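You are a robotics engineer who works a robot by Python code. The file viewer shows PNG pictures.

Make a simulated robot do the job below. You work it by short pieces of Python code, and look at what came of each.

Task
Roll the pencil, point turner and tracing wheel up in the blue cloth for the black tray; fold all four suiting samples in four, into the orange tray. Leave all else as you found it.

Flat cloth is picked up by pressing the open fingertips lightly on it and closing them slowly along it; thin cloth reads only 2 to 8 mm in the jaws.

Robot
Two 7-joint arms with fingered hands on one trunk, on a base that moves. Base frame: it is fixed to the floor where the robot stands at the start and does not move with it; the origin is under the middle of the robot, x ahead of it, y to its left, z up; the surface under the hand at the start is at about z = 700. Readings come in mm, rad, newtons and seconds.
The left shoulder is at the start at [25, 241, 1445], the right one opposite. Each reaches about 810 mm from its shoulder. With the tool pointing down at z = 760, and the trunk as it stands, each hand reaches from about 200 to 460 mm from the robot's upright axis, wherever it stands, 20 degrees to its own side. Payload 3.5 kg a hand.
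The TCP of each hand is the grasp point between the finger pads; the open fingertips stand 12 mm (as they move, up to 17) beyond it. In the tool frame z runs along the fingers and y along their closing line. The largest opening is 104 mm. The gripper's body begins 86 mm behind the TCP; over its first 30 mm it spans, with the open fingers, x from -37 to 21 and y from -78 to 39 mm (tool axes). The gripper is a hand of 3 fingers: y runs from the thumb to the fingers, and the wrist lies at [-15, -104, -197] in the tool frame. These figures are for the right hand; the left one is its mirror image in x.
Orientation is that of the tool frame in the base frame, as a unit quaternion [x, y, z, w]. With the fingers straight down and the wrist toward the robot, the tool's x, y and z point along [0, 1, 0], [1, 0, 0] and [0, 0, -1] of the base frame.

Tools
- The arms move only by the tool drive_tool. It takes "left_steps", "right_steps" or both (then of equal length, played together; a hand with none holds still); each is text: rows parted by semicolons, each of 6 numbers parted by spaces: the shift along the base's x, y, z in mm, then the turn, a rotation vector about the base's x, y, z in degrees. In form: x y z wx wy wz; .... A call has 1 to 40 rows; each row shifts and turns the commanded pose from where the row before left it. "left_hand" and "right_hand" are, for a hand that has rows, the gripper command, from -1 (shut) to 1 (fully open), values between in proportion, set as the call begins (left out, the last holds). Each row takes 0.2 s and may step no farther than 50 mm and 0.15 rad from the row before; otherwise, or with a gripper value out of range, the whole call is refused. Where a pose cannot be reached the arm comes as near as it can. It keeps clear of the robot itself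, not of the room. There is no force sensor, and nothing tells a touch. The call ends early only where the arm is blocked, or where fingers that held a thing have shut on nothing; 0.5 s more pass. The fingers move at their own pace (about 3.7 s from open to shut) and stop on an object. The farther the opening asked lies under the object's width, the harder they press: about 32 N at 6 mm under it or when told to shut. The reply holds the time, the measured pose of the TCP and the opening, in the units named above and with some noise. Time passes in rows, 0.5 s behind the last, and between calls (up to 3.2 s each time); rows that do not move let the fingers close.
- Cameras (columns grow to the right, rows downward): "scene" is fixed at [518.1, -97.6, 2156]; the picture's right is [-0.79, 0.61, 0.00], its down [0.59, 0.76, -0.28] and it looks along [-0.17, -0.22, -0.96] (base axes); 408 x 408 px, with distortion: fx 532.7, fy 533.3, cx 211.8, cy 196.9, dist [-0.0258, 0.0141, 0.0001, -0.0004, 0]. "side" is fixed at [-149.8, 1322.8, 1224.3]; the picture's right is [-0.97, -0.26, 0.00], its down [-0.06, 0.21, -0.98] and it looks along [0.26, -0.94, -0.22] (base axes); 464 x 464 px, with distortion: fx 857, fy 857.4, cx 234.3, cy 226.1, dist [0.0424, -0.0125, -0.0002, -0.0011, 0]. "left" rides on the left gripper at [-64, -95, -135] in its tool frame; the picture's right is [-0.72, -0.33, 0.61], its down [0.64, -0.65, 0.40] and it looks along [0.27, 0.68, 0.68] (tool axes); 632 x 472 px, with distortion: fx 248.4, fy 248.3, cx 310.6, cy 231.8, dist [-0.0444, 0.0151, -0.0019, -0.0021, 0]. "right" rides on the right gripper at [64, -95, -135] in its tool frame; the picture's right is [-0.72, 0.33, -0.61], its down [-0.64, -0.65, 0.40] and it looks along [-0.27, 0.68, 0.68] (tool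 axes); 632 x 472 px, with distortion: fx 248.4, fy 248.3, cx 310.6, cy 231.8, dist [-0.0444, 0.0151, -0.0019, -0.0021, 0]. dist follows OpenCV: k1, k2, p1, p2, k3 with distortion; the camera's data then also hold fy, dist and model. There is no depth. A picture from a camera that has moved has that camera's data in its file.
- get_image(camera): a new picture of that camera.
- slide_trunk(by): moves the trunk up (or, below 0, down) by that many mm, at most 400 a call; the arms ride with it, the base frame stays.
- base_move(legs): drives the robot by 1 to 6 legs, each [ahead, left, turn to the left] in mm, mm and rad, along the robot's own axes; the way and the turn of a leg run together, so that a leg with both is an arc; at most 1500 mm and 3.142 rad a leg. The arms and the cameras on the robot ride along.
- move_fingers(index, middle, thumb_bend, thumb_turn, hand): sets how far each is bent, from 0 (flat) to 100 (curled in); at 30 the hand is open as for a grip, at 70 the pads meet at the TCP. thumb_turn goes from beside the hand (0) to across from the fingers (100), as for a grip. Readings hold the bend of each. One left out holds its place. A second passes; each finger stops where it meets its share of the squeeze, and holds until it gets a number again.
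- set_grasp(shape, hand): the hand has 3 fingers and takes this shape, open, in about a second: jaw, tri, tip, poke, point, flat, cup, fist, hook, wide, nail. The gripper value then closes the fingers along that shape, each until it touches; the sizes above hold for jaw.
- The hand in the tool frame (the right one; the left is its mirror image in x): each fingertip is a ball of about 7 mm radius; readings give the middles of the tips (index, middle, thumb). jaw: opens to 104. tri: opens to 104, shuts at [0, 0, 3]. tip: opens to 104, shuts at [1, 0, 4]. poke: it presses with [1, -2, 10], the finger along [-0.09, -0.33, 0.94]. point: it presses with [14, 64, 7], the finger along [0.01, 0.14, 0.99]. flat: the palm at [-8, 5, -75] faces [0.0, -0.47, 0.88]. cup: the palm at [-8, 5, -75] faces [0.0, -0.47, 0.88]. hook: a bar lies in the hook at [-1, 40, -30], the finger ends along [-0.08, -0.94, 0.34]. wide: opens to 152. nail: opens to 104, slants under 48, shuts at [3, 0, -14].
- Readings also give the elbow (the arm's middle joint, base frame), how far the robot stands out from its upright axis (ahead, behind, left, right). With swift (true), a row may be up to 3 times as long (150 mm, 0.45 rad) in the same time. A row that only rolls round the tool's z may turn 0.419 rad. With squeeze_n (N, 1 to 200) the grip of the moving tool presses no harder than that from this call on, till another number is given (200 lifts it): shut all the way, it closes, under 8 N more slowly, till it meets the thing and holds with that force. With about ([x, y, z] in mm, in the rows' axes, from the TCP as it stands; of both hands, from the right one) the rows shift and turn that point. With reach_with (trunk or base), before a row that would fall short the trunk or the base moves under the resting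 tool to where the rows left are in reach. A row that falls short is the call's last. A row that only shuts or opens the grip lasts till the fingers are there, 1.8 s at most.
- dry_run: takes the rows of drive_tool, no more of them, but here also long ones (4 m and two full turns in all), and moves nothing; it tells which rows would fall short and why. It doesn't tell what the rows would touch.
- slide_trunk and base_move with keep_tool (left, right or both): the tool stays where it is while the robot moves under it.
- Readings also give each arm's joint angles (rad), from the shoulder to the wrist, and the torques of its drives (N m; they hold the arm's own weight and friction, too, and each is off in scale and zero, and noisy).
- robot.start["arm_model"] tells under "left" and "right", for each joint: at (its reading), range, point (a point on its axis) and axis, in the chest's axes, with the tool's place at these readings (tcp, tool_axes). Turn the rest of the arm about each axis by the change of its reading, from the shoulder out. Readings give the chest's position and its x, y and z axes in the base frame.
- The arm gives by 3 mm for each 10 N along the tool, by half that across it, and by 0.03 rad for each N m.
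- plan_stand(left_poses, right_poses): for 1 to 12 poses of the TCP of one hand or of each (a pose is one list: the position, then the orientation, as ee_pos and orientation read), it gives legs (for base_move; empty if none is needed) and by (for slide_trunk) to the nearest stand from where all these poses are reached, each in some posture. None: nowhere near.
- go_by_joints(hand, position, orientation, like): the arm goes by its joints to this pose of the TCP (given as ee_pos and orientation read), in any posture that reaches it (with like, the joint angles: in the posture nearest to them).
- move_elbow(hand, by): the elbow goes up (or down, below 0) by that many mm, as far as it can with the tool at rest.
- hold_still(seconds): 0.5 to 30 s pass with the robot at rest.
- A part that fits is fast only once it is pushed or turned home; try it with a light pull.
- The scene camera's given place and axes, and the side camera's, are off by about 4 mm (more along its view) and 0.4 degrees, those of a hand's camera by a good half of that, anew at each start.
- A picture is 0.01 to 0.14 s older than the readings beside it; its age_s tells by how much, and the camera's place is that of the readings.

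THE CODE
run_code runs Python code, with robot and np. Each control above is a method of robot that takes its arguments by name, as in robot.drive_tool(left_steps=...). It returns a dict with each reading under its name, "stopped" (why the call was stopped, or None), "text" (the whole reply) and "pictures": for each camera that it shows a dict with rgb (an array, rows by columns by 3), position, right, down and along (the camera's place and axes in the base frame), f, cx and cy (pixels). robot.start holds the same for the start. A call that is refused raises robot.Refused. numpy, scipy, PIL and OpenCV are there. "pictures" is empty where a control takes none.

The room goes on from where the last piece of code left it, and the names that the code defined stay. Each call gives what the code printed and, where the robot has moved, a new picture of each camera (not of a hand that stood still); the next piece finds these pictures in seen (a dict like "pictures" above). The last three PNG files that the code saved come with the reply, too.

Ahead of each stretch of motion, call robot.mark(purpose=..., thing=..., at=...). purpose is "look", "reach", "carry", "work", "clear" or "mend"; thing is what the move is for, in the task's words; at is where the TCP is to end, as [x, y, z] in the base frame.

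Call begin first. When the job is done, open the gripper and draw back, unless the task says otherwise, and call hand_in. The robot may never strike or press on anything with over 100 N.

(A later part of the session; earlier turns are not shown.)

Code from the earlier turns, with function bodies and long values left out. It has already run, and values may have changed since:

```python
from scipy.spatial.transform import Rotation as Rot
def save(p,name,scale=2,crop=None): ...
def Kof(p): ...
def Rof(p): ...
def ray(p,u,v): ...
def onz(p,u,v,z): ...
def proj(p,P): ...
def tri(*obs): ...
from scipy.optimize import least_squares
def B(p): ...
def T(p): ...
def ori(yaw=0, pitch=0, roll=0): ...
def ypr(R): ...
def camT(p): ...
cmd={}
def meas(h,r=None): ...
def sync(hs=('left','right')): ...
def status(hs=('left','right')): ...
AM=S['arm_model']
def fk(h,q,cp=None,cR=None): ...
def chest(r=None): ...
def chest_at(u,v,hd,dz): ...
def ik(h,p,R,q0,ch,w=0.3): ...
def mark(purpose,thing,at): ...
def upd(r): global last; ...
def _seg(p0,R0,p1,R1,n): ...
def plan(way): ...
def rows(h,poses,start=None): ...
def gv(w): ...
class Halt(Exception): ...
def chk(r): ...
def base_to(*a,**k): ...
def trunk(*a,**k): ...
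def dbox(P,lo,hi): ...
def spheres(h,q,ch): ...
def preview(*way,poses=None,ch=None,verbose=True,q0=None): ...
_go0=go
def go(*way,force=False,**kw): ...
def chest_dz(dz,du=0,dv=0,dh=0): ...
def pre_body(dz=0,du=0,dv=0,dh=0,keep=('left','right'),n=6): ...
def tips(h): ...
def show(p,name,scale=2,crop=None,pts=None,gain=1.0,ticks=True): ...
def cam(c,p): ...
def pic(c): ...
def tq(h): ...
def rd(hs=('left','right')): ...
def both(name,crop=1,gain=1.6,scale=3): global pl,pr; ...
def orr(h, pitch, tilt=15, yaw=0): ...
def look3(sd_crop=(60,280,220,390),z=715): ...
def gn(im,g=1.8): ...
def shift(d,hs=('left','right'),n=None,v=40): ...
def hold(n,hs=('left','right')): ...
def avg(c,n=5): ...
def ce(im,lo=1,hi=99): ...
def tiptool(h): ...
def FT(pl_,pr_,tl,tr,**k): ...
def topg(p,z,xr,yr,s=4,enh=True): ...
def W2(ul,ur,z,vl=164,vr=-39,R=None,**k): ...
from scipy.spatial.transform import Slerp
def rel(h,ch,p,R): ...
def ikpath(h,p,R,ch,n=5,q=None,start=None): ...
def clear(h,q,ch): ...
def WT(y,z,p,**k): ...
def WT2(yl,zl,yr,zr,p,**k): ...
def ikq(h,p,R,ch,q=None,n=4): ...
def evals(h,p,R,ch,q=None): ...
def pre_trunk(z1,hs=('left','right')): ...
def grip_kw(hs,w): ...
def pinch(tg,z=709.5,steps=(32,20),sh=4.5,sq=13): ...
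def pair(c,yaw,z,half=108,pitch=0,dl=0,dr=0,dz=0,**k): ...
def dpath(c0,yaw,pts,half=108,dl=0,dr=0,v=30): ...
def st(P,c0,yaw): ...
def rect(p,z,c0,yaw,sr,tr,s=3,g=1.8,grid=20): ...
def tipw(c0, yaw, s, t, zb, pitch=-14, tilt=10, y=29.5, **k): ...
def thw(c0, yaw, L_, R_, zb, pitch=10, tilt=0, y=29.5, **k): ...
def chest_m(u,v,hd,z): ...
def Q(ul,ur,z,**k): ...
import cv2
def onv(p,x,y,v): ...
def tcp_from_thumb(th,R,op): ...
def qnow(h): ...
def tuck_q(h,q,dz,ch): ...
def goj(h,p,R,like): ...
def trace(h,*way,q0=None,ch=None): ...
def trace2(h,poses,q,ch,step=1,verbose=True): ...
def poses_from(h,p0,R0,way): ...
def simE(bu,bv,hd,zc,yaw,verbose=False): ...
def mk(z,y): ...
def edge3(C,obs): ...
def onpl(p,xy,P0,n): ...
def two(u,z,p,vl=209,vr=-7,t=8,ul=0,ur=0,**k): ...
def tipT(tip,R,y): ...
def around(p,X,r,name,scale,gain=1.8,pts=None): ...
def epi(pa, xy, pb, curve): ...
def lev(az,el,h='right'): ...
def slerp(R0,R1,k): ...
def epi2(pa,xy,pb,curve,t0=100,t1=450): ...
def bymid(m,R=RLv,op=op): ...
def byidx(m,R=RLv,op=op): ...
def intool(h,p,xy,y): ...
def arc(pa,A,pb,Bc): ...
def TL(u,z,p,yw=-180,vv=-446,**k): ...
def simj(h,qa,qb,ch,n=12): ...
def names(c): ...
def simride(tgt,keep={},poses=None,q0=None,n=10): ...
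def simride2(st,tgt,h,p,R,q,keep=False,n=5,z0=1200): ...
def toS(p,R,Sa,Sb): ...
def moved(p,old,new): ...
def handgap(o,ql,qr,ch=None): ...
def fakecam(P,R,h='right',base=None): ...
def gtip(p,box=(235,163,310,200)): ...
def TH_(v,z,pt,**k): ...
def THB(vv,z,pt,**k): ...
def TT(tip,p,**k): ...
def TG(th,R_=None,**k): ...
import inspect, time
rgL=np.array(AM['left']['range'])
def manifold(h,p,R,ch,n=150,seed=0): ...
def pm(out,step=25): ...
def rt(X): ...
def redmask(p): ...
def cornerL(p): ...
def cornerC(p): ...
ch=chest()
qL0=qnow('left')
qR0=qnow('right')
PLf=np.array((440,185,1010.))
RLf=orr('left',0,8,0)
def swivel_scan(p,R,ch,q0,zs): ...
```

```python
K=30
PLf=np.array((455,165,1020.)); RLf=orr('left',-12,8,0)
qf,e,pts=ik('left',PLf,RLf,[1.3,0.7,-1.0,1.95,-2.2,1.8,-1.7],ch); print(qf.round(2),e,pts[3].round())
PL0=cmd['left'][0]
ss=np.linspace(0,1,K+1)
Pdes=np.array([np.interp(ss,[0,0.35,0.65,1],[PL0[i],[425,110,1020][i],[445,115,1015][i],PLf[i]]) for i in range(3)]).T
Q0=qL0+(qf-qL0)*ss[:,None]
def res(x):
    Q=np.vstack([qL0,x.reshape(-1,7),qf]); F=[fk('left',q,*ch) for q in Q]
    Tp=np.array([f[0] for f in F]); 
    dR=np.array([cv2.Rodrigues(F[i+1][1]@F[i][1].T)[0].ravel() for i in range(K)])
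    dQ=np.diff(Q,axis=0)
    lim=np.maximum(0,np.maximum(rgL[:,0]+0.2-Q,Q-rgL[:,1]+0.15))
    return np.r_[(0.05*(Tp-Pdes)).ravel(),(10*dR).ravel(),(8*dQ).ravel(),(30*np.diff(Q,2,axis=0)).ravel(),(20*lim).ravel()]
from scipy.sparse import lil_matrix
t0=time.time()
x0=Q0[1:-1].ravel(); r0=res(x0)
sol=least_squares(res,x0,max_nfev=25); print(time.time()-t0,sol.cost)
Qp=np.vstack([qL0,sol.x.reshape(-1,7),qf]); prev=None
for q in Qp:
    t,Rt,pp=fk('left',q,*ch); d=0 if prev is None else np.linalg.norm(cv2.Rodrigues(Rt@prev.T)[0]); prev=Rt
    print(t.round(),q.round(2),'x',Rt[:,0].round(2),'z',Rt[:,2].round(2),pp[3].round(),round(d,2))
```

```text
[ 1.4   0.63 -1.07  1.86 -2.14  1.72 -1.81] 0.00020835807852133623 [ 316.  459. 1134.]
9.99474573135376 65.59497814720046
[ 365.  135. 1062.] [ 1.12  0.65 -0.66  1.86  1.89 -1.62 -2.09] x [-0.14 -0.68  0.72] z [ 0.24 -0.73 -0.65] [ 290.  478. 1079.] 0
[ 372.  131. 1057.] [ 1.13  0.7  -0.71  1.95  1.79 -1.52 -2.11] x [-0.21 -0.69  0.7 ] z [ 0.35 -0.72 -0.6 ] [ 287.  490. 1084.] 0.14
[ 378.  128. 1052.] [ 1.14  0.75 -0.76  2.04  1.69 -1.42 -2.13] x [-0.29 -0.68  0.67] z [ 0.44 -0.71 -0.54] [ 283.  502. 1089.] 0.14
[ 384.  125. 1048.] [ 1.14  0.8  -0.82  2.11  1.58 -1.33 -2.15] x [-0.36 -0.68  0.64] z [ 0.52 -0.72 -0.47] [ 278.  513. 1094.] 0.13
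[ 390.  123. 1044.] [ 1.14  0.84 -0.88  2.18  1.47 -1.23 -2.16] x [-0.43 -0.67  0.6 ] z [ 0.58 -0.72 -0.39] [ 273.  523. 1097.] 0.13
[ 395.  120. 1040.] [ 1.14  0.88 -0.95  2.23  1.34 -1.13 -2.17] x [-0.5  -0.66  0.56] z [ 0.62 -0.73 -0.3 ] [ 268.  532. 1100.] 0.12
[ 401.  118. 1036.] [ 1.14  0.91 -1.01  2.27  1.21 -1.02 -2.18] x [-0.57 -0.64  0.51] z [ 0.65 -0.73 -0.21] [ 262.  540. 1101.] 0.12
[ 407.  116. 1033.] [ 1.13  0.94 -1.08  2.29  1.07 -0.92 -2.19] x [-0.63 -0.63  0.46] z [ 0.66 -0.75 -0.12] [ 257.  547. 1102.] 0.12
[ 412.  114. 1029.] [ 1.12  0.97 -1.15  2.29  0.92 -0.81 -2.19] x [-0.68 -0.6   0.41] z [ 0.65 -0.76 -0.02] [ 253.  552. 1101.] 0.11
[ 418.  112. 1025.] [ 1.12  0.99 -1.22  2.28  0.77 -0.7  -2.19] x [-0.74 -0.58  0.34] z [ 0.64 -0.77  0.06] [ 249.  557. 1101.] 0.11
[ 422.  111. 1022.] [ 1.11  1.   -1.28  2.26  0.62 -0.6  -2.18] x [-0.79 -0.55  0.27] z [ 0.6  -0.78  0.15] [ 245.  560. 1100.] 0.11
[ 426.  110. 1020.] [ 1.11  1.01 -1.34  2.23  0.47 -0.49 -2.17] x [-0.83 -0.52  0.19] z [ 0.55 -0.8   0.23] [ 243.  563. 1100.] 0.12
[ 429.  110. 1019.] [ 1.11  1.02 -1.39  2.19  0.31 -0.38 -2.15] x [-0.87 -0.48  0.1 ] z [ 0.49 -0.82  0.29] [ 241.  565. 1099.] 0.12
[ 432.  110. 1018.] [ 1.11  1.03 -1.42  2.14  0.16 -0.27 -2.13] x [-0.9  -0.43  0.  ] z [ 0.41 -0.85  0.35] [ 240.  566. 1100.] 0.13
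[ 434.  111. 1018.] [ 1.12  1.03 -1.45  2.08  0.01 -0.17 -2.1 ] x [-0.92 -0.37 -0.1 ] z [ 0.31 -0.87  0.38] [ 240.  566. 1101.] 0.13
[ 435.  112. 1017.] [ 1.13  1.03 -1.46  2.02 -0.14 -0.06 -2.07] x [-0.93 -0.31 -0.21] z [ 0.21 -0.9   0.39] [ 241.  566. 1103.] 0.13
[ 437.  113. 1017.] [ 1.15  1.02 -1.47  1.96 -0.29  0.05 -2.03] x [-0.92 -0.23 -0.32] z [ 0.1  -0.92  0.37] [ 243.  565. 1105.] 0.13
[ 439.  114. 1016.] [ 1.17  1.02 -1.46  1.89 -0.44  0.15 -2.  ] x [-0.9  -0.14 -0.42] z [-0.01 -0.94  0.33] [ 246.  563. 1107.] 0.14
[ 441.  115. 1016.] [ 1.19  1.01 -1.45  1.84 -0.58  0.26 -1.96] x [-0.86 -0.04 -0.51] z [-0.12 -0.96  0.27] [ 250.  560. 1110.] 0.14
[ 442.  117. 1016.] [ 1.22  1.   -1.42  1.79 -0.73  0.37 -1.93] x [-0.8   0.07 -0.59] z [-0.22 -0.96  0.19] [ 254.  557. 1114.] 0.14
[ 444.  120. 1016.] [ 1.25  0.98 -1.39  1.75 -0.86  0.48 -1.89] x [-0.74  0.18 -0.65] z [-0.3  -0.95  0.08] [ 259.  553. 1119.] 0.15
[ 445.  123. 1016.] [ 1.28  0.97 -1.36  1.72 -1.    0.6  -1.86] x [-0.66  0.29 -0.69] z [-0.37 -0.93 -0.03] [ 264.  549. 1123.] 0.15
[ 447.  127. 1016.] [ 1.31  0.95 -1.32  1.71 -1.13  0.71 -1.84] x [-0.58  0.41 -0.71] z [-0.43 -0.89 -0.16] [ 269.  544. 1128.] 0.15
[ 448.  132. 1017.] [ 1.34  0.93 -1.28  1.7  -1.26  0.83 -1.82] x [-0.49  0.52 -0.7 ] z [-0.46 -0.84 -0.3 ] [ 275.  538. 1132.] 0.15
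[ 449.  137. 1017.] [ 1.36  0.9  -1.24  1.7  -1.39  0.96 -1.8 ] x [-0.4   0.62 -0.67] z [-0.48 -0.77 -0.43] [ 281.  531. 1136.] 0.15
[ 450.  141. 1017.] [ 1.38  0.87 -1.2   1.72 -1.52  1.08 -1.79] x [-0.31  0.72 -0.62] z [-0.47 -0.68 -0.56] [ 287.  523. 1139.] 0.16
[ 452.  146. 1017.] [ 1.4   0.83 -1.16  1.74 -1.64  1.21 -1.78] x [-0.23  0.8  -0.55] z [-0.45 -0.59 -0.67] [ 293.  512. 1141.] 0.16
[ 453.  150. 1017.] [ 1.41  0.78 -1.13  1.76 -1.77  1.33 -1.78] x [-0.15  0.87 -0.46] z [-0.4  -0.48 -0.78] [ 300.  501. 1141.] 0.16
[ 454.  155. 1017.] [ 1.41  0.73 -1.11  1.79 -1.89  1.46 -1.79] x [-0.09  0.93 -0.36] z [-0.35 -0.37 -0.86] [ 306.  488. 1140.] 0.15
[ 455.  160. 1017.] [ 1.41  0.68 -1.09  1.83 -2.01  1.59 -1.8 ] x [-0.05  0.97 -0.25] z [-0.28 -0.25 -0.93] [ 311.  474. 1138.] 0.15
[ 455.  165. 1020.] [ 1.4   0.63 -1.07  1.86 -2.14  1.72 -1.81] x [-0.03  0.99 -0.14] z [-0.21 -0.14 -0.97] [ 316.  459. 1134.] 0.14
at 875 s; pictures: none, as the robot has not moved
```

```python
from scipy.interpolate import PchipInterpolator
LP=[(fk('left',q,*ch)[0],Rot.from_matrix(fk('left',q,*ch)[1])) for q in Qp]
# remove the small model offset at the start
dP=cmd['left'][0]-LP[0][0]; dRr=(cmd['left'][1]*LP[0][1].inv()).as_rotvec(); print(dP.round(1),dRr.round(3))
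def resample(LP,n):
    Ps=np.array([p for p,_ in LP]); Rs=Rot.concatenate([r for _,r in LP]); k=np.arange(len(LP))
    d=np.r_[0,np.cumsum([(Rs[i+1]*Rs[i].inv()).magnitude() for i in range(len(LP)-1)])]
    kk=np.interp(np.linspace(0,d[-1],n+1),d,k); return kk,[(np.array([np.interp(a,k,Ps[:,i]) for i in range(3)]),Slerp(k,Rs)(a)) for a in kk]
kk,LL=resample(LP,34)
kn=[0,6,12,20,26,30]
RPs=np.array([cmd['right'][0],(452,115,892),(482,85,902),(497,36,948),(480,10,995),(455,2,1018)],float)
RRs=Rot.concatenate([cmd['right'][1],orr('right',-2,58,24),orr('right',-4,48,18),orr('right',-8,32,14),orr('right',-10,16,7),orr('right',-12,8,0)])
fP=PchipInterpolator(kn,RPs); fR=Slerp(kn,RRs)
RR=[(fP(a),fR(min(a,30))) for a in kk]
POS={'left':LL[1:],'right':RR[1:]}
print([round(float(np.linalg.norm(a[0]-b[0]))) for a,b in zip(LL,RR)])
ql=qnow('left'); qr=qnow('right')
for (a,b) in zip(POS['left'],POS['right']):
    ql,el,pL=ik('left',*a,ql,ch); qr,er,pR=ik('right',*b,qr,ch)
    A=spheres('left',ql,ch);Bq=spheres('right',qr,ch); D=np.linalg.norm(A[:,None,:3]-Bq[None,:,:3],axis=2)-A[:,None,3]-Bq[None,:,3]
    print(ql.round(2),round(el,1),pL[3].round(),'| R',round(er,1),pR[3].round(),clear('right',qr,ch),'gap',round(D.min()))
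print(robot.dry_run(**{h+'_steps':rows(h,POS[h]) for h in POS})['text'])
```

```text
[ 0.4 -0.2  0. ] [ 0.     0.003 -0.   ]
[186, 181, 176, 171, 166, 161, 156, 150, 146, 141, 137, 134, 131, 129, 128, 126, 124, 122, 121, 120, 119, 120, 121, 122, 124, 127, 130, 133, 137, 141, 144, 149, 153, 158, 163]
[ 1.11  0.68 -0.68  1.94  1.79 -1.55 -2.11] 0.0 [ 287.  485. 1080.] | R 0.0 [ 177. -143. 1040.] (137, 'shelf', 5) gap 168
[ 1.1   0.71 -0.7   2.01  1.7  -1.49 -2.12] 0.0 [ 283.  493. 1080.] | R 0.0 [ 176. -149. 1040.] (131, 'shelf', 5) gap 161
[ 1.09  0.74 -0.73  2.09  1.59 -1.42 -2.14] 0.0 [ 278.  501. 1079.] | R 0.0 [ 175. -155. 1040.] (125, 'shelf', 5) gap 156
[ 1.07  0.77 -0.76  2.15  1.49 -1.35 -2.16] 0.0 [ 273.  509. 1079.] | R 0.0 [ 173. -161. 1040.] (119, 'shelf', 5) gap 150
[ 1.04  0.8  -0.79  2.21  1.37 -1.27 -2.19] 0.0 [ 267.  517. 1075.] | R 0.0 [ 172. -167. 1040.] (113, 'shelf', 5) gap 145
[ 1.02  0.83 -0.83  2.25  1.25 -1.18 -2.21] 0.0 [ 260.  526. 1074.] | R 0.0 [ 171. -172. 1040.] (108, 'shelf', 5) gap 140
[ 0.99  0.87 -0.88  2.28  1.12 -1.07 -2.24] 0.0 [ 253.  535. 1073.] | R 0.0 [ 171. -176. 1042.] (104, 'shelf', 5) gap 137
[ 0.96  0.9  -0.93  2.29  0.99 -0.96 -2.28] 0.0 [ 246.  542. 1071.] | R 0.0 [ 173. -178. 1046.] (102, 'shelf', 5) gap 134
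[ 0.94  0.93 -0.99  2.29  0.86 -0.83 -2.31] 0.0 [ 240.  549. 1071.] | R 0.0 [ 174. -179. 1049.] (101, 'shelf', 5) gap 132
[ 0.93  0.95 -1.05  2.27  0.74 -0.71 -2.33] 0.0 [ 235.  555. 1071.] | R 0.0 [ 176. -181. 1053.] (99, 'shelf', 5) gap 133
[ 0.92  0.97 -1.11  2.24  0.62 -0.58 -2.36] 0.0 [ 231.  559. 1072.] | R 0.0 [ 177. -184. 1057.] (96, 'shelf', 5) gap 135
[ 0.92  0.99 -1.16  2.2   0.53 -0.46 -2.4 ] 0.0 [ 228.  562. 1073.] | R 0.0 [ 178. -187. 1060.] (93, 'shelf', 5) gap 138
[ 0.94  1.   -1.22  2.15  0.44 -0.34 -2.43] 0.0 [ 228.  565. 1077.] | R 0.0 [ 179. -190. 1064.] (90, 'shelf', 5) gap 142
[ 0.98  1.01 -1.28  2.1   0.38 -0.22 -2.47] 0.0 [ 230.  566. 1083.] | R 0.0 [ 180. -192. 1068.] (88, 'shelf', 5) gap 143
[ 1.04  1.02 -1.36  2.05  0.34 -0.11 -2.53] 0.0 [ 235.  567. 1091.] | R 0.0 [ 182. -194. 1073.] (86, 'shelf', 5) gap 144
[ 1.13  1.03 -1.46  1.99  0.3  -0.01 -2.56] 0.0 [ 241.  566. 1103.] | R 0.0 [ 183. -196. 1078.] (85, 'shelf', 5) gap 145
[ 1.24  1.02 -1.57  1.94  0.22  0.08 -2.56] 0.0 [ 249.  563. 1116.] | R 0.0 [ 185. -198. 1082.] (83, 'shelf', 5) gap 147
[ 1.34  1.02 -1.67  1.88  0.15  0.16 -2.55] 0.0 [ 257.  560. 1130.] | R 0.0 [ 186. -200. 1086.] (82, 'shelf', 5) gap 149
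[ 1.45  1.   -1.77  1.84  0.07  0.23 -2.54] 0.0 [ 264.  556. 1145.] | R 0.0 [ 187. -201. 1090.] (82, 'shelf', 5) gap 151
[ 1.56  0.98 -1.87  1.8   0.    0.29 -2.52] 0.0 [ 272.  551. 1161.] | R 0.0 [ 188. -203. 1093.] (81, 'shelf', 5) gap 153
[ 1.66  0.96 -1.97  1.76 -0.07  0.33 -2.51] 0.0 [ 278.  545. 1179.] | R 0.0 [ 189. -204. 1097.] (81, 'shelf', 5) gap 155
[ 1.77  0.93 -2.05  1.74 -0.14  0.37 -2.48] 0.0 [ 283.  539. 1197.] | R 0.0 [ 189. -206. 1101.] (80, 'shelf', 5) gap 156
[ 1.86  0.9  -2.13  1.72 -0.23  0.41 -2.45] 0.0 [ 287.  532. 1214.] | R 0.0 [ 190. -208. 1105.] (79, 'shelf', 5) gap 157
[ 1.94  0.87 -2.19  1.7  -0.33  0.44 -2.4 ] 0.0 [ 289.  526. 1231.] | R 0.0 [ 190. -211. 1109.] (77, 'shelf', 5) gap 158
[ 2.02  0.84 -2.25  1.7  -0.43  0.46 -2.35] 0.0 [ 291.  519. 1248.] | R 0.0 [ 191. -213. 1114.] (75, 'otray', 5) gap 158
[ 2.09  0.8  -2.3   1.7  -0.54  0.48 -2.28] 0.0 [ 292.  511. 1265.] | R 0.0 [ 191. -216. 1119.] (73, 'otray', 5) gap 157
[ 2.16  0.76 -2.34  1.71 -0.65  0.5  -2.21] 0.0 [ 291.  503. 1281.] | R 0.0 [ 192. -218. 1125.] (71, 'otray', 5) gap 153
[ 2.21  0.72 -2.37  1.72 -0.78  0.52 -2.13] 0.0 [ 291.  494. 1296.] | R 0.0 [ 192. -220. 1130.] (70, 'otray', 5) gap 137
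[ 2.26  0.68 -2.39  1.74 -0.91  0.55 -2.04] 0.0 [ 289.  484. 1310.] | R 0.0 [ 193. -222. 1136.] (70, 'otray', 5) gap 120
[ 2.31  0.64 -2.41  1.76 -1.04  0.58 -1.94] 0.0 [ 288.  474. 1324.] | R 0.0 [ 194. -224. 1143.] (71, 'otray', 5) gap 102
[ 2.35  0.6  -2.43  1.78 -1.17  0.61 -1.85] 0.0 [ 286.  463. 1336.] | R 0.0 [ 194. -225. 1150.] (71, 'otray', 5) gap 84
[ 2.38  0.55 -2.44  1.8  -1.29  0.66 -1.75] 0.0 [ 284.  450. 1348.] | R 0.0 [ 194. -227. 1157.] (72, 'otray', 5) gap 65
[ 2.41  0.5  -2.44  1.83 -1.4   0.71 -1.66] 0.0 [ 281.  436. 1359.] | R 0.0 [ 195. -229. 1166.] (74, 'otray', 5) gap 47
[ 2.44  0.44 -2.45  1.86 -1.5   0.78 -1.57] 0.0 [ 278.  421. 1369.] | R 0.0 [ 195. -230. 1174.] (76, 'otray', 5) gap 30
every row is in reach
left fingertips at the last pose, as now bent (base frame): [[480.0, 74.0, 1015.0], [478.0, 89.0, 1015.0], [473.0, 80.0, 1018.0]]
right fingertips at the last pose, as now bent (base frame): [[450.0, -78.0, 1015.0], [444.0, -92.0, 1014.0], [440.0, -81.0, 1018.0]]
at 875 s; pictures: scene, side
```

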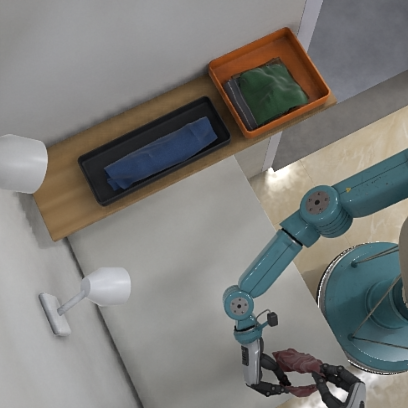

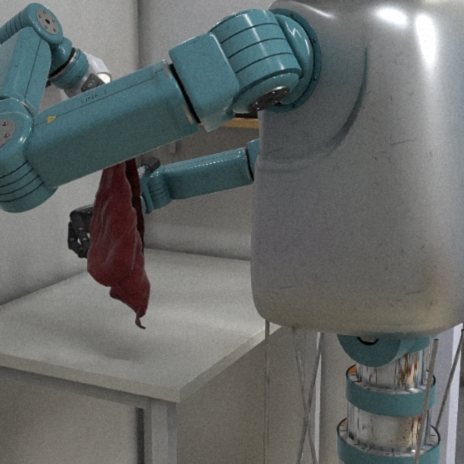

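```python
off=np.interp(kk,[0,20,30],[0,0,16])
LL2=[(p+np.array([0,o,0]),r) for (p,r),o in zip(LL,off)]
POS={'left':LL2[1:],'right':RR[1:]}
mark('work','red suiting sample',tuple(LL2[-1][0]))
r=_go0(poses={h:POS[h][:22] for h in POS}); status(['left','right'])
pl=avg('left',2); pr=avg('right',2); pc=avg('scene',3); ps=avg('side',3)
around(ps,(450,80,920),125,'s.png',4,2.0); around(pc,(450,80,950),70,'c.png',7,1.6)
```

```text
left pos [ 445.   122.9 1015.6] ypr [-21.3 -47.3 -91.7] err [ 0.4  0.5 -0.2] w 0.0 elbow [ 284.  538. 1201.] q [ 1.79  0.93 -2.09  1.73 -0.08  0.38 -2.54]
right pos [495.4  31.  953.4] ypr [12.7 -8.  30.7] err [-1.4 -2.3  1.7] w 0.0 elbow [ 194. -227. 1153.] q [ 1.55  0.28 -1.54  1.1   1.73 -0.84  0.46]
t 880.4 base [-85. 151.] -13.6 chest [ -41.  136. 1200.] stopped None
at 881 s; pictures: scene, right, left, side, s.png, c.png
```

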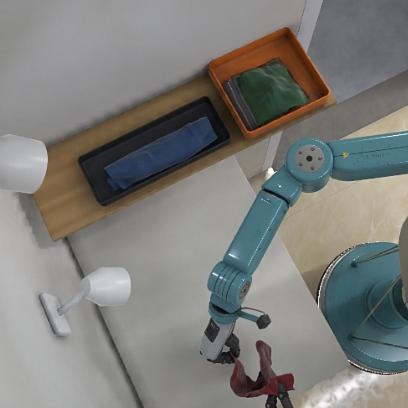

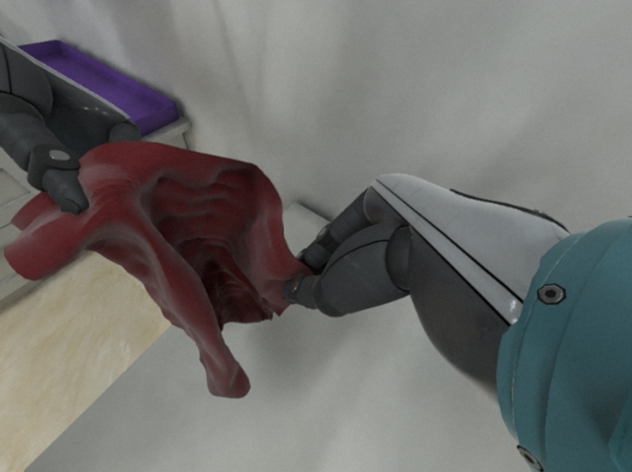

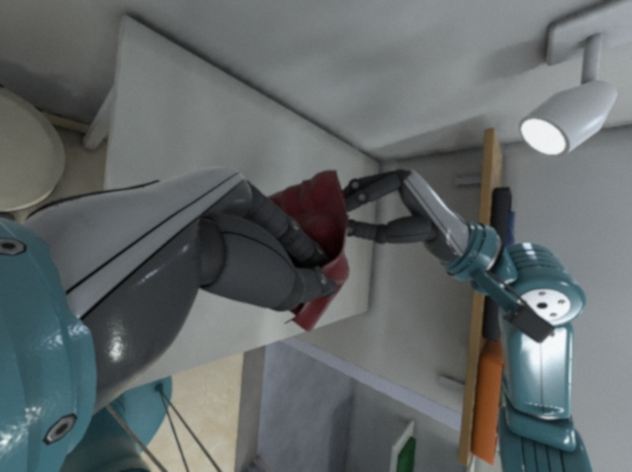

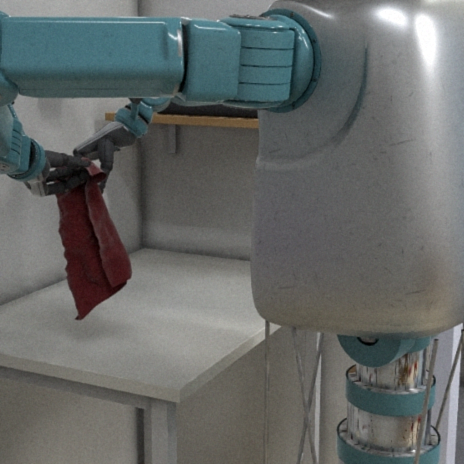

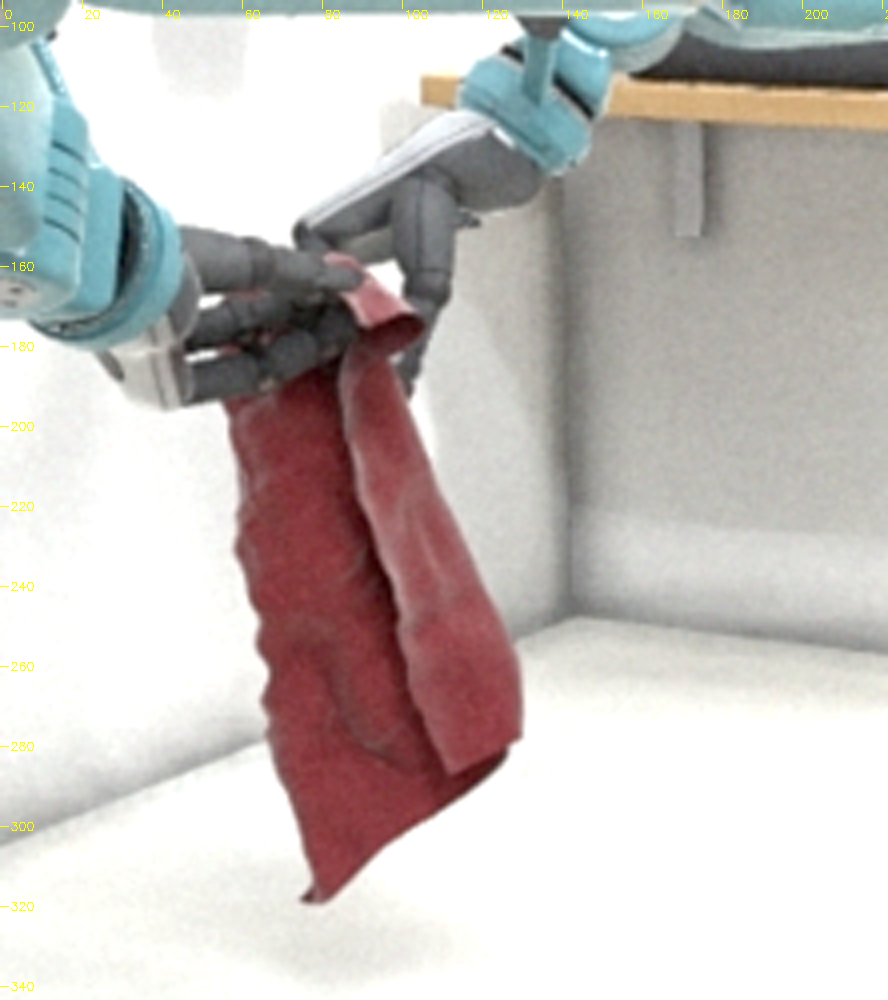

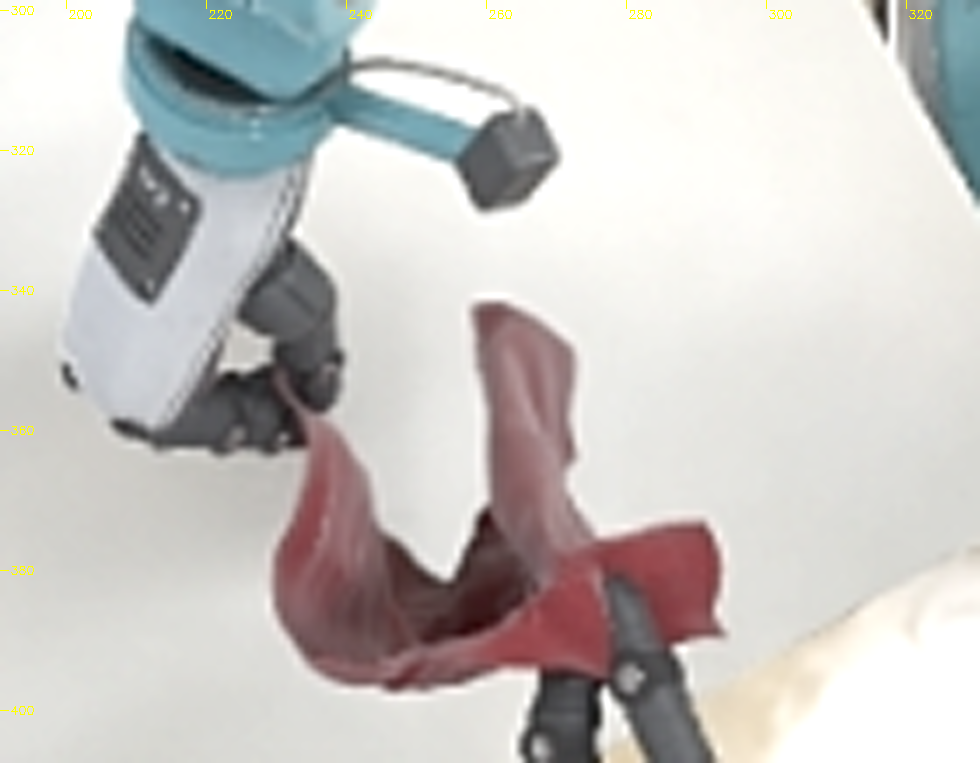

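```python
rest={h:POS[h][22:] for h in POS}
preview(poses=rest); print(handgap(rest,qnow('left'),qnow('right')))
r=_go0(poses=rest); status(['left','right'])
pl=avg('left',2); pr=avg('right',2); pc=avg('scene',3); ps=avg('side',3)
around(ps,(450,80,920),125,'s.png',4,2.0); show(pl,'l.png',2,gain=1.8); show(pr,'r.png',2,gain=1.8)
```

```text
left 12 rows; clearance (226, 'wall', 14, 5) ik err 0.0 end elbow [ 274.  435. 1370.] q [ 2.46  0.48 -2.47  1.89 -1.51  0.77 -1.59] ext 387
right 12 rows; clearance (75, 'otray', 5, 1) ik err 0.0 end elbow [ 192. -235. 1230.] q [ 1.82  0.31 -1.64  1.43  1.41 -1.19  0.99] ext 476
[(159, 14, 14), (161, 14, 14), (163, 14, 14), (163, 14, 14), (160, 15, 15), (145, 15, 15), (129, 15, 15), (113, 15, 15), (96, 15, 15), (78, 15, 15), (62, 15, 15), (46, 15, 15)]
left pos [ 455.2  181.7 1020.2] ypr [ -0.2 -12.1  -7.6] err [0.2 0.7 0.2] w 0.0 elbow [ 288.  462. 1332.] q [ 2.32  0.6  -2.26  1.88 -1.62  0.96 -1.6 ]
right pos [ 4.5410e+02 -6.0000e-01  1.0197e+03] ypr [ -0.6 -11.5   8.1] err [-0.9 -2.6  1.7] w 0.0 elbow [ 189. -237. 1246.] q [ 1.88  0.32 -1.73  1.44  1.46 -1.13  1.01]
t 886.7 base [-85. 151.] -13.6 chest [ -41.  136. 1200.] stopped None
at 887 s; pictures: scene, right, left, side, s.png, l.png, r.png
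```

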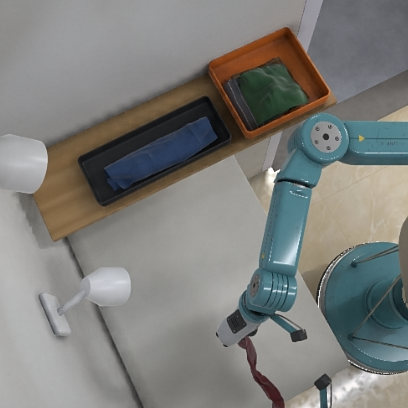

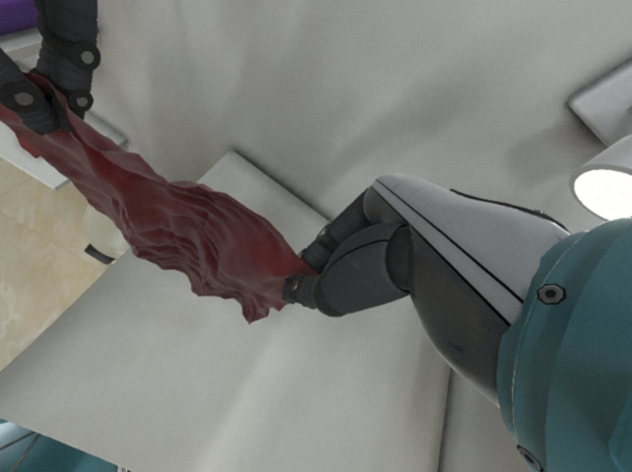

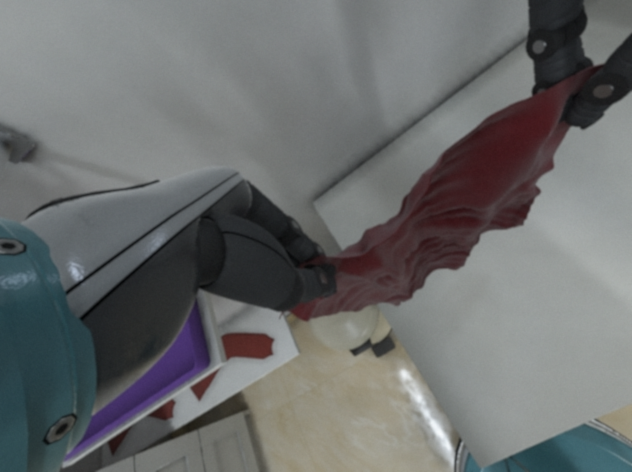

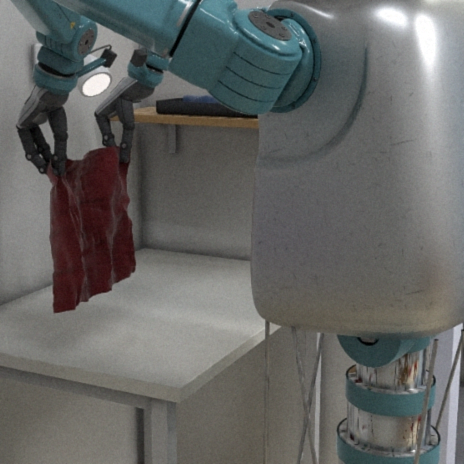

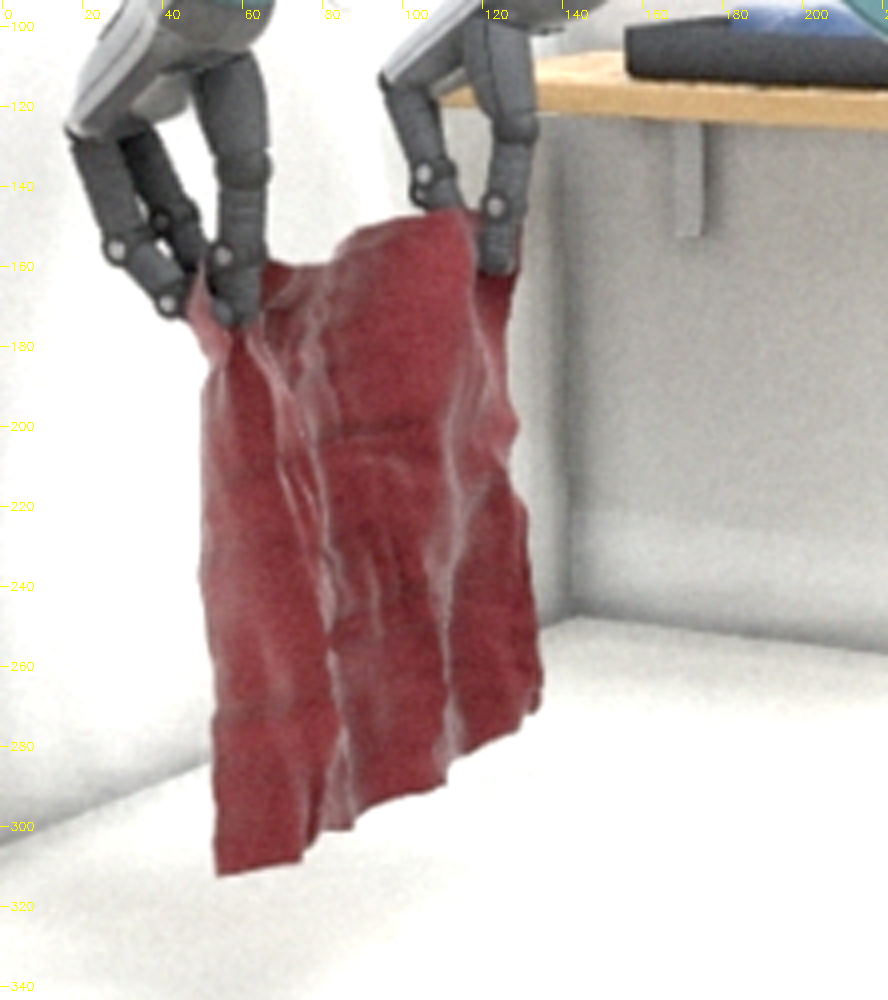

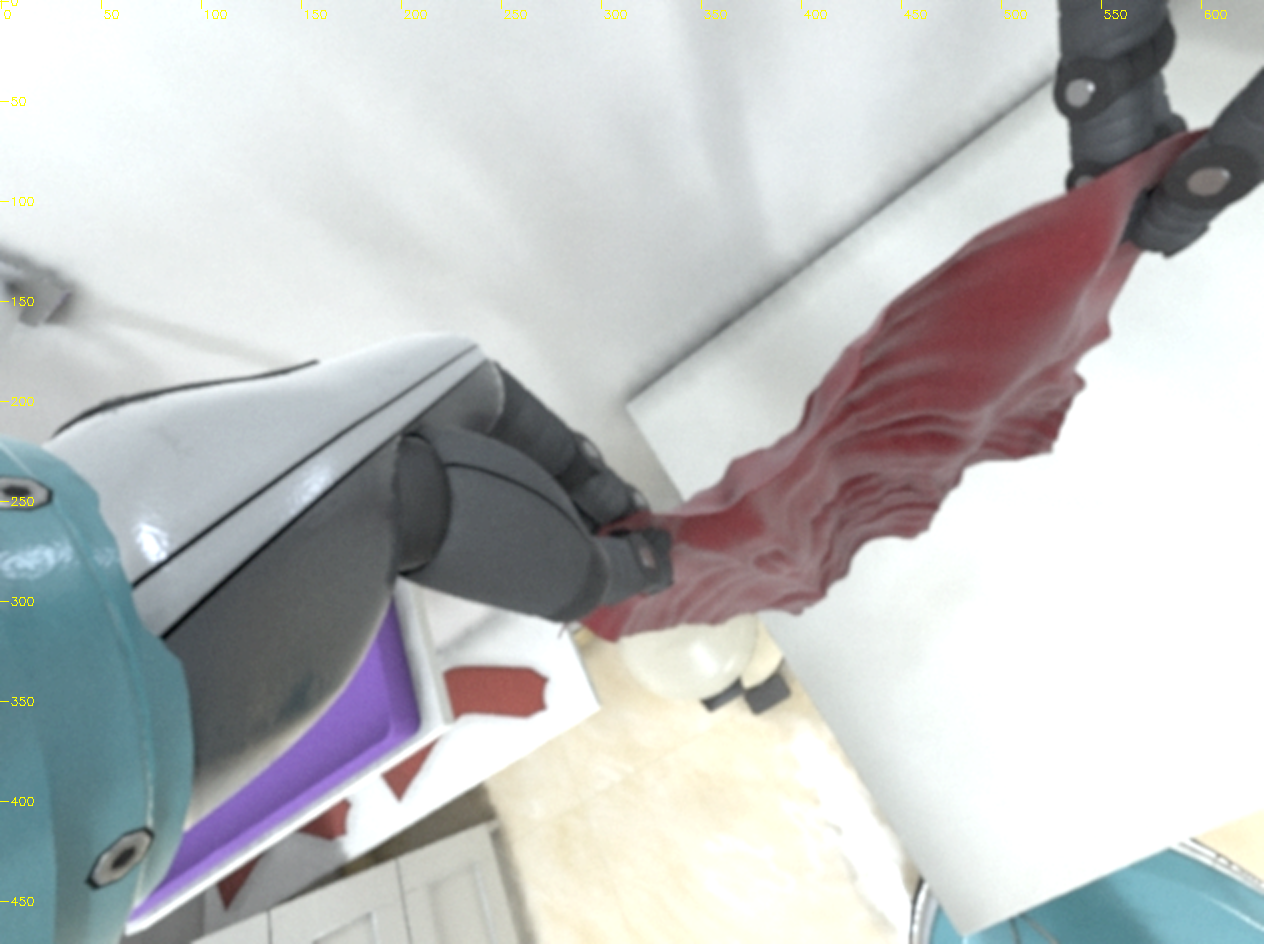

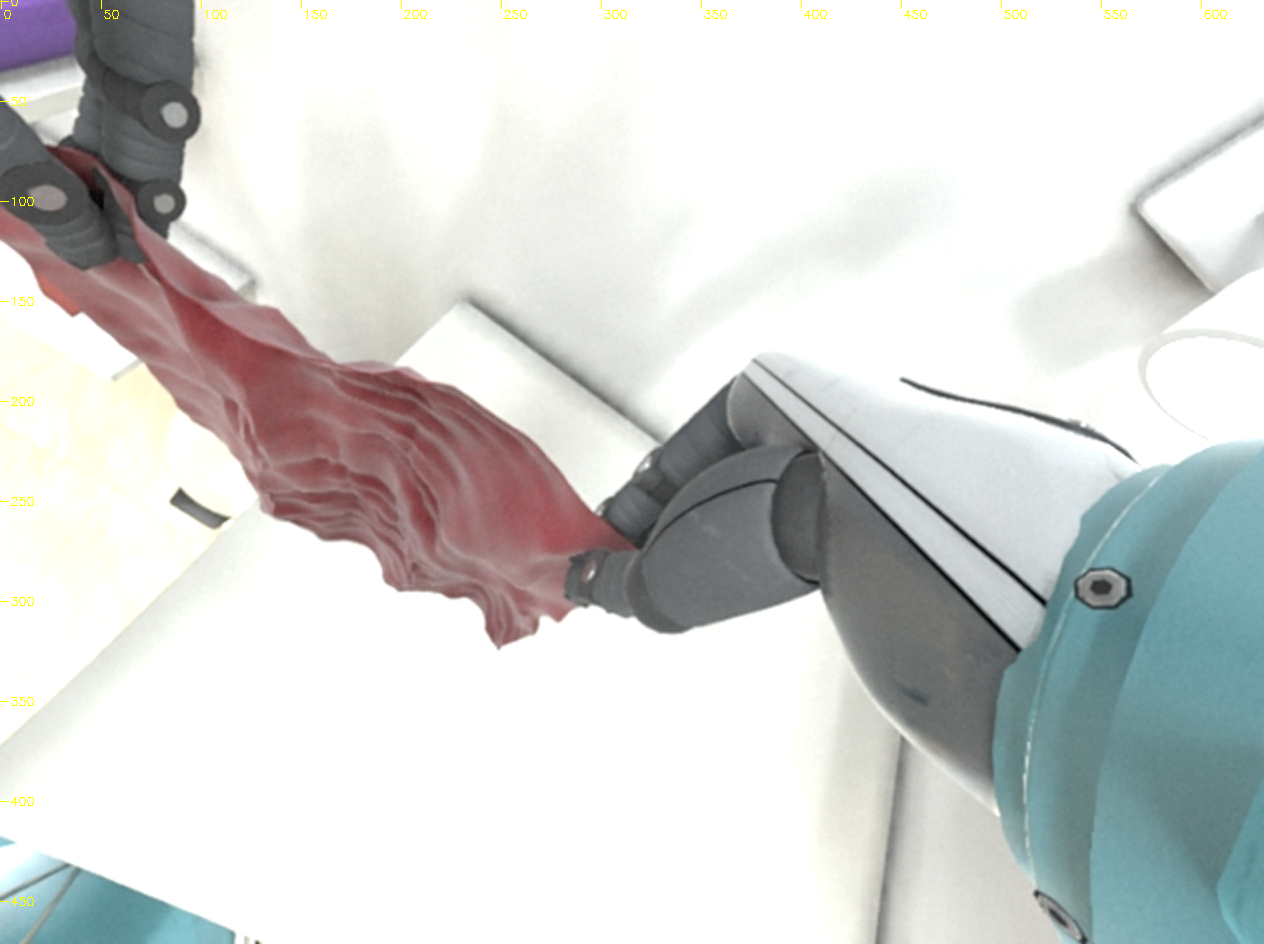

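```python
pl=avg('left',3); pr=avg('right',3); pc=avg('scene',3); ps=avg('side',3)
show(ps,'s.png',6,(35,135,150,325),gain=2.0); show(pl,'l.png',3,(270,40,632,330),gain=1.9); show(pr,'r.png',3,(0,60,340,340),gain=1.9)
```

```text
at 888 s; pictures: s.png, l.png, r.png
```

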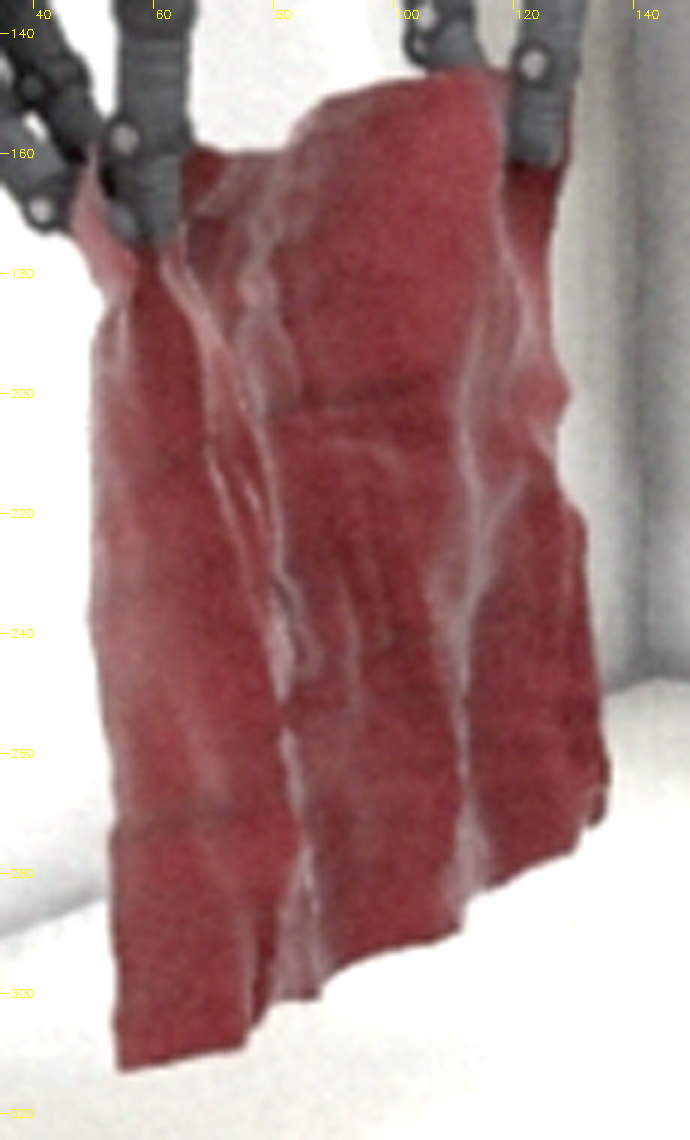

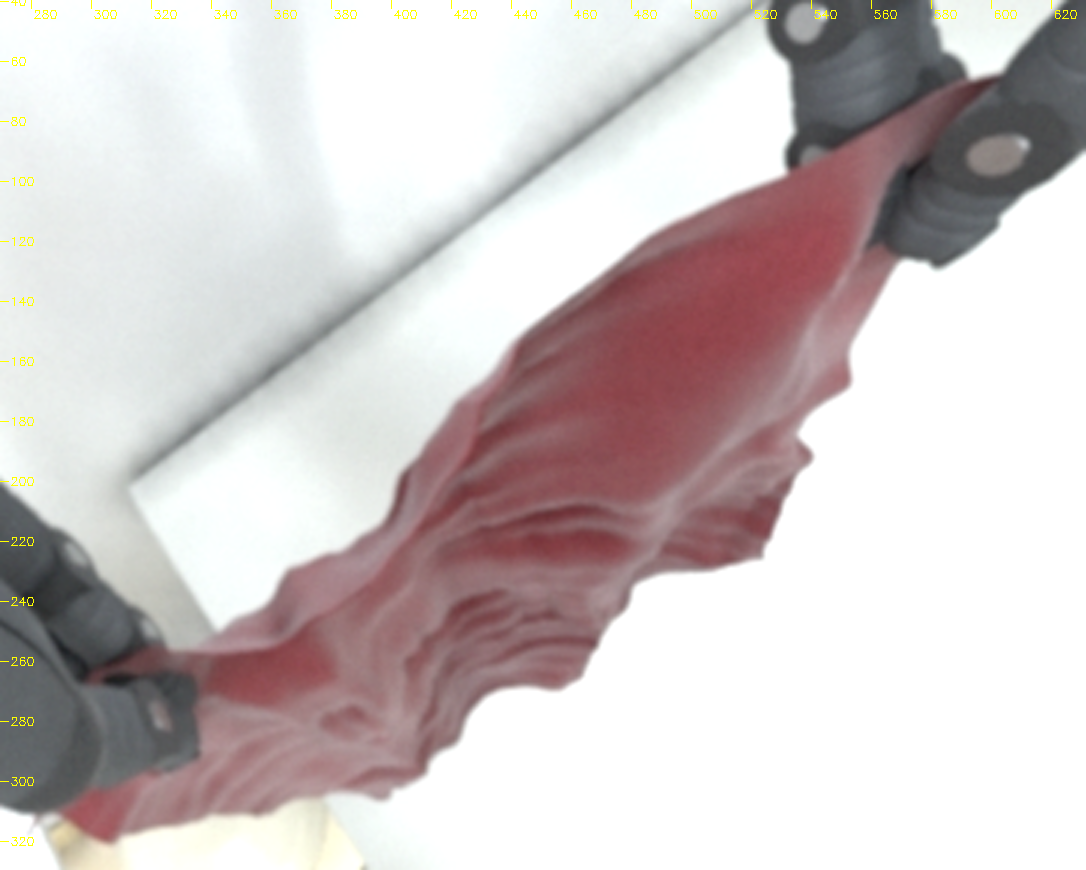

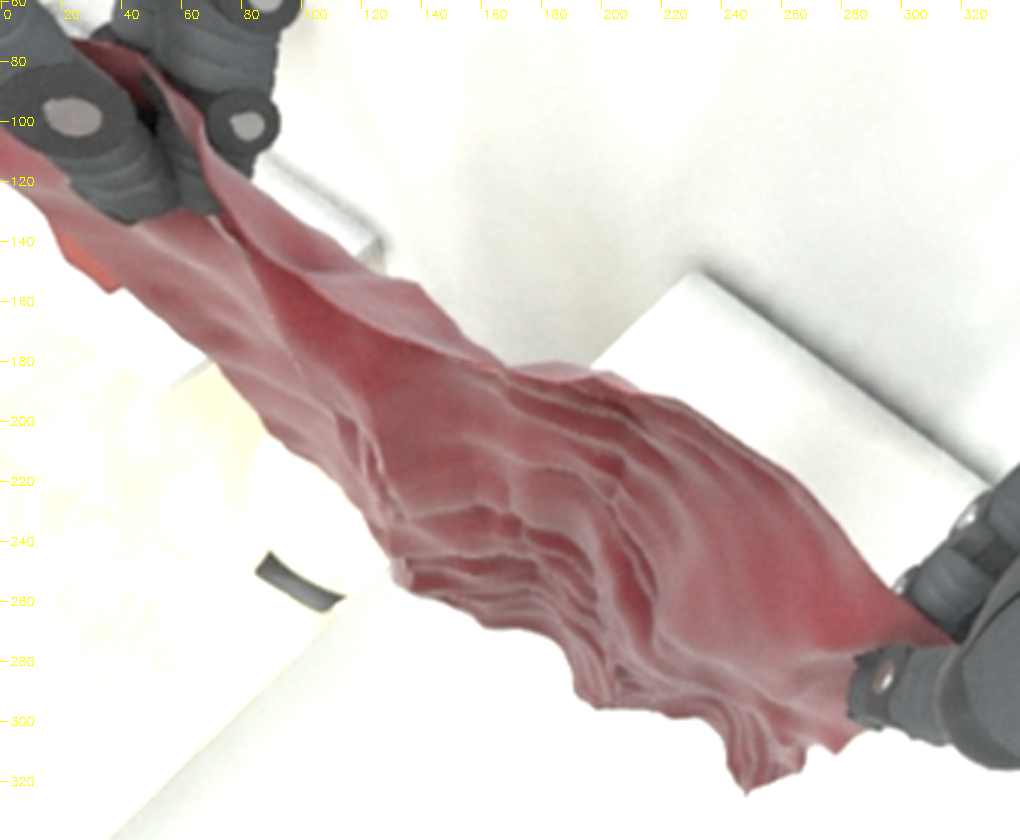

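```python
print('BL',tri((ps,54,313),(pl,399,305.5)),tri((ps,54,313),(pr,133,254)),tri((pl,399,305.5),(pr,132,253)))
print('BR',tri((ps,134,272),(pl,524,225.5)),tri((ps,134,272),(pr,248,324)),tri((pl,524,225.5),(pr,248,324)))
print('TL',tri((ps,50.5,158),(pl,280,317)))
topL=[(300,264),(312,257),(335,258),(350,255),(366,250),(382,238),(397,228),(412,205),(428,175),(443,152),(470,131),(490,115),(535,96),(570,78),(600,65)]
topRr=[(50,78),(66,105),(78,130),(98,149),(120,167),(145,175),(168,182),(190,186),(220,191),(245,205),(265,223),(285,247),(300,260),(315,272)]
E=[epi2(pr,xy,pl,topL,60,350) for xy in topRr]
for xy,e in zip(topRr,E): print(xy,e)
print(meas('left')[0],meas('right')[0])
print([ (xy,onv(ps,*xy,vv).round()) for xy,vv in (((54,313),210),((134,272),-15),((50.5,158),213),((129,147),-15))])
```

```text
BL (array([456.4, 171.6, 777.5]), [17.9, 17.9]) (array([459.2, 171. , 774.7]), [16.5, 16.5]) (array([442.8, 160.7, 782.8]), [1.8, 1.8])
BR (array([442.5, -28.4, 801.8]), [4.7, 4.7]) (array([443.3, -25.1, 801.7]), [2.3, 2.3]) (array([437.4, -22.2, 822.7]), [1.2, 1.2])
TL (array([ 440.2,  209.7, 1042.1]), [1.0, 1.0])
(50, 78) (array([ 426.7,  111.4, 1110. ]), 0.2, array([429.5, 172.6]))
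(66, 105) (array([ 456.6,  165.7, 1036.2]), 0.2, array([327.3, 257.7]))
(78, 130) (array([ 432.8,  122. , 1075.4]), 0.1, array([400.8, 222.1]))
(98, 149) (array([ 449.4,  143.2, 1027. ]), 0.3, array([366., 250.]))
(120, 167) (array([459.2, 144.7, 996.1]), 2.4, array([366., 250.]))
(145, 175) (array([494.9, 164.7, 920.6]), 0.0, array([350.8, 254.7]))
(168, 182) (array([ 456.6,  103.5, 1027.5]), 0.2, array([412., 205.]))
(190, 186) (array([ 462.1,   92.2, 1028.9]), 0.1, array([421.4, 187.3]))
(220, 191) (array([ 467.6,   75.3, 1035.9]), 0.1, array([438.4, 159.1]))
(245, 205) (array([ 479.5,   59.8, 1017.7]), 0.0, array([445.8, 149.8]))
(265, 223) (array([512.6,  39. , 950.3]), 0.1, array([438.4, 159.1]))
(285, 247) (array([ 447.7,   26.8, 1063.4]), 0.3, array([563.7,  81.2]))
(300, 260) (array([ 450. ,   14.5, 1055.8]), 0.1, array([576.9,  75. ]))
(315, 272) (array([ 4.5520e+02, -9.0000e-01,  1.0428e+03]), 0.2, array([583.8,  72. ]))
[ 455.18599421  181.65409623 1020.2       ] [ 4.54075543e+02 -6.41205135e-01  1.01970000e+03]
[((54, 313), array([449., 210., 791.])), ((134, 272), array([440., -15., 805.])), ((50.5, 158), array([ 439.,  213., 1043.])), ((129, 147), array([ 443.,  -15., 1034.]))]
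at 888 s; pictures: none, as the robot has not moved
```

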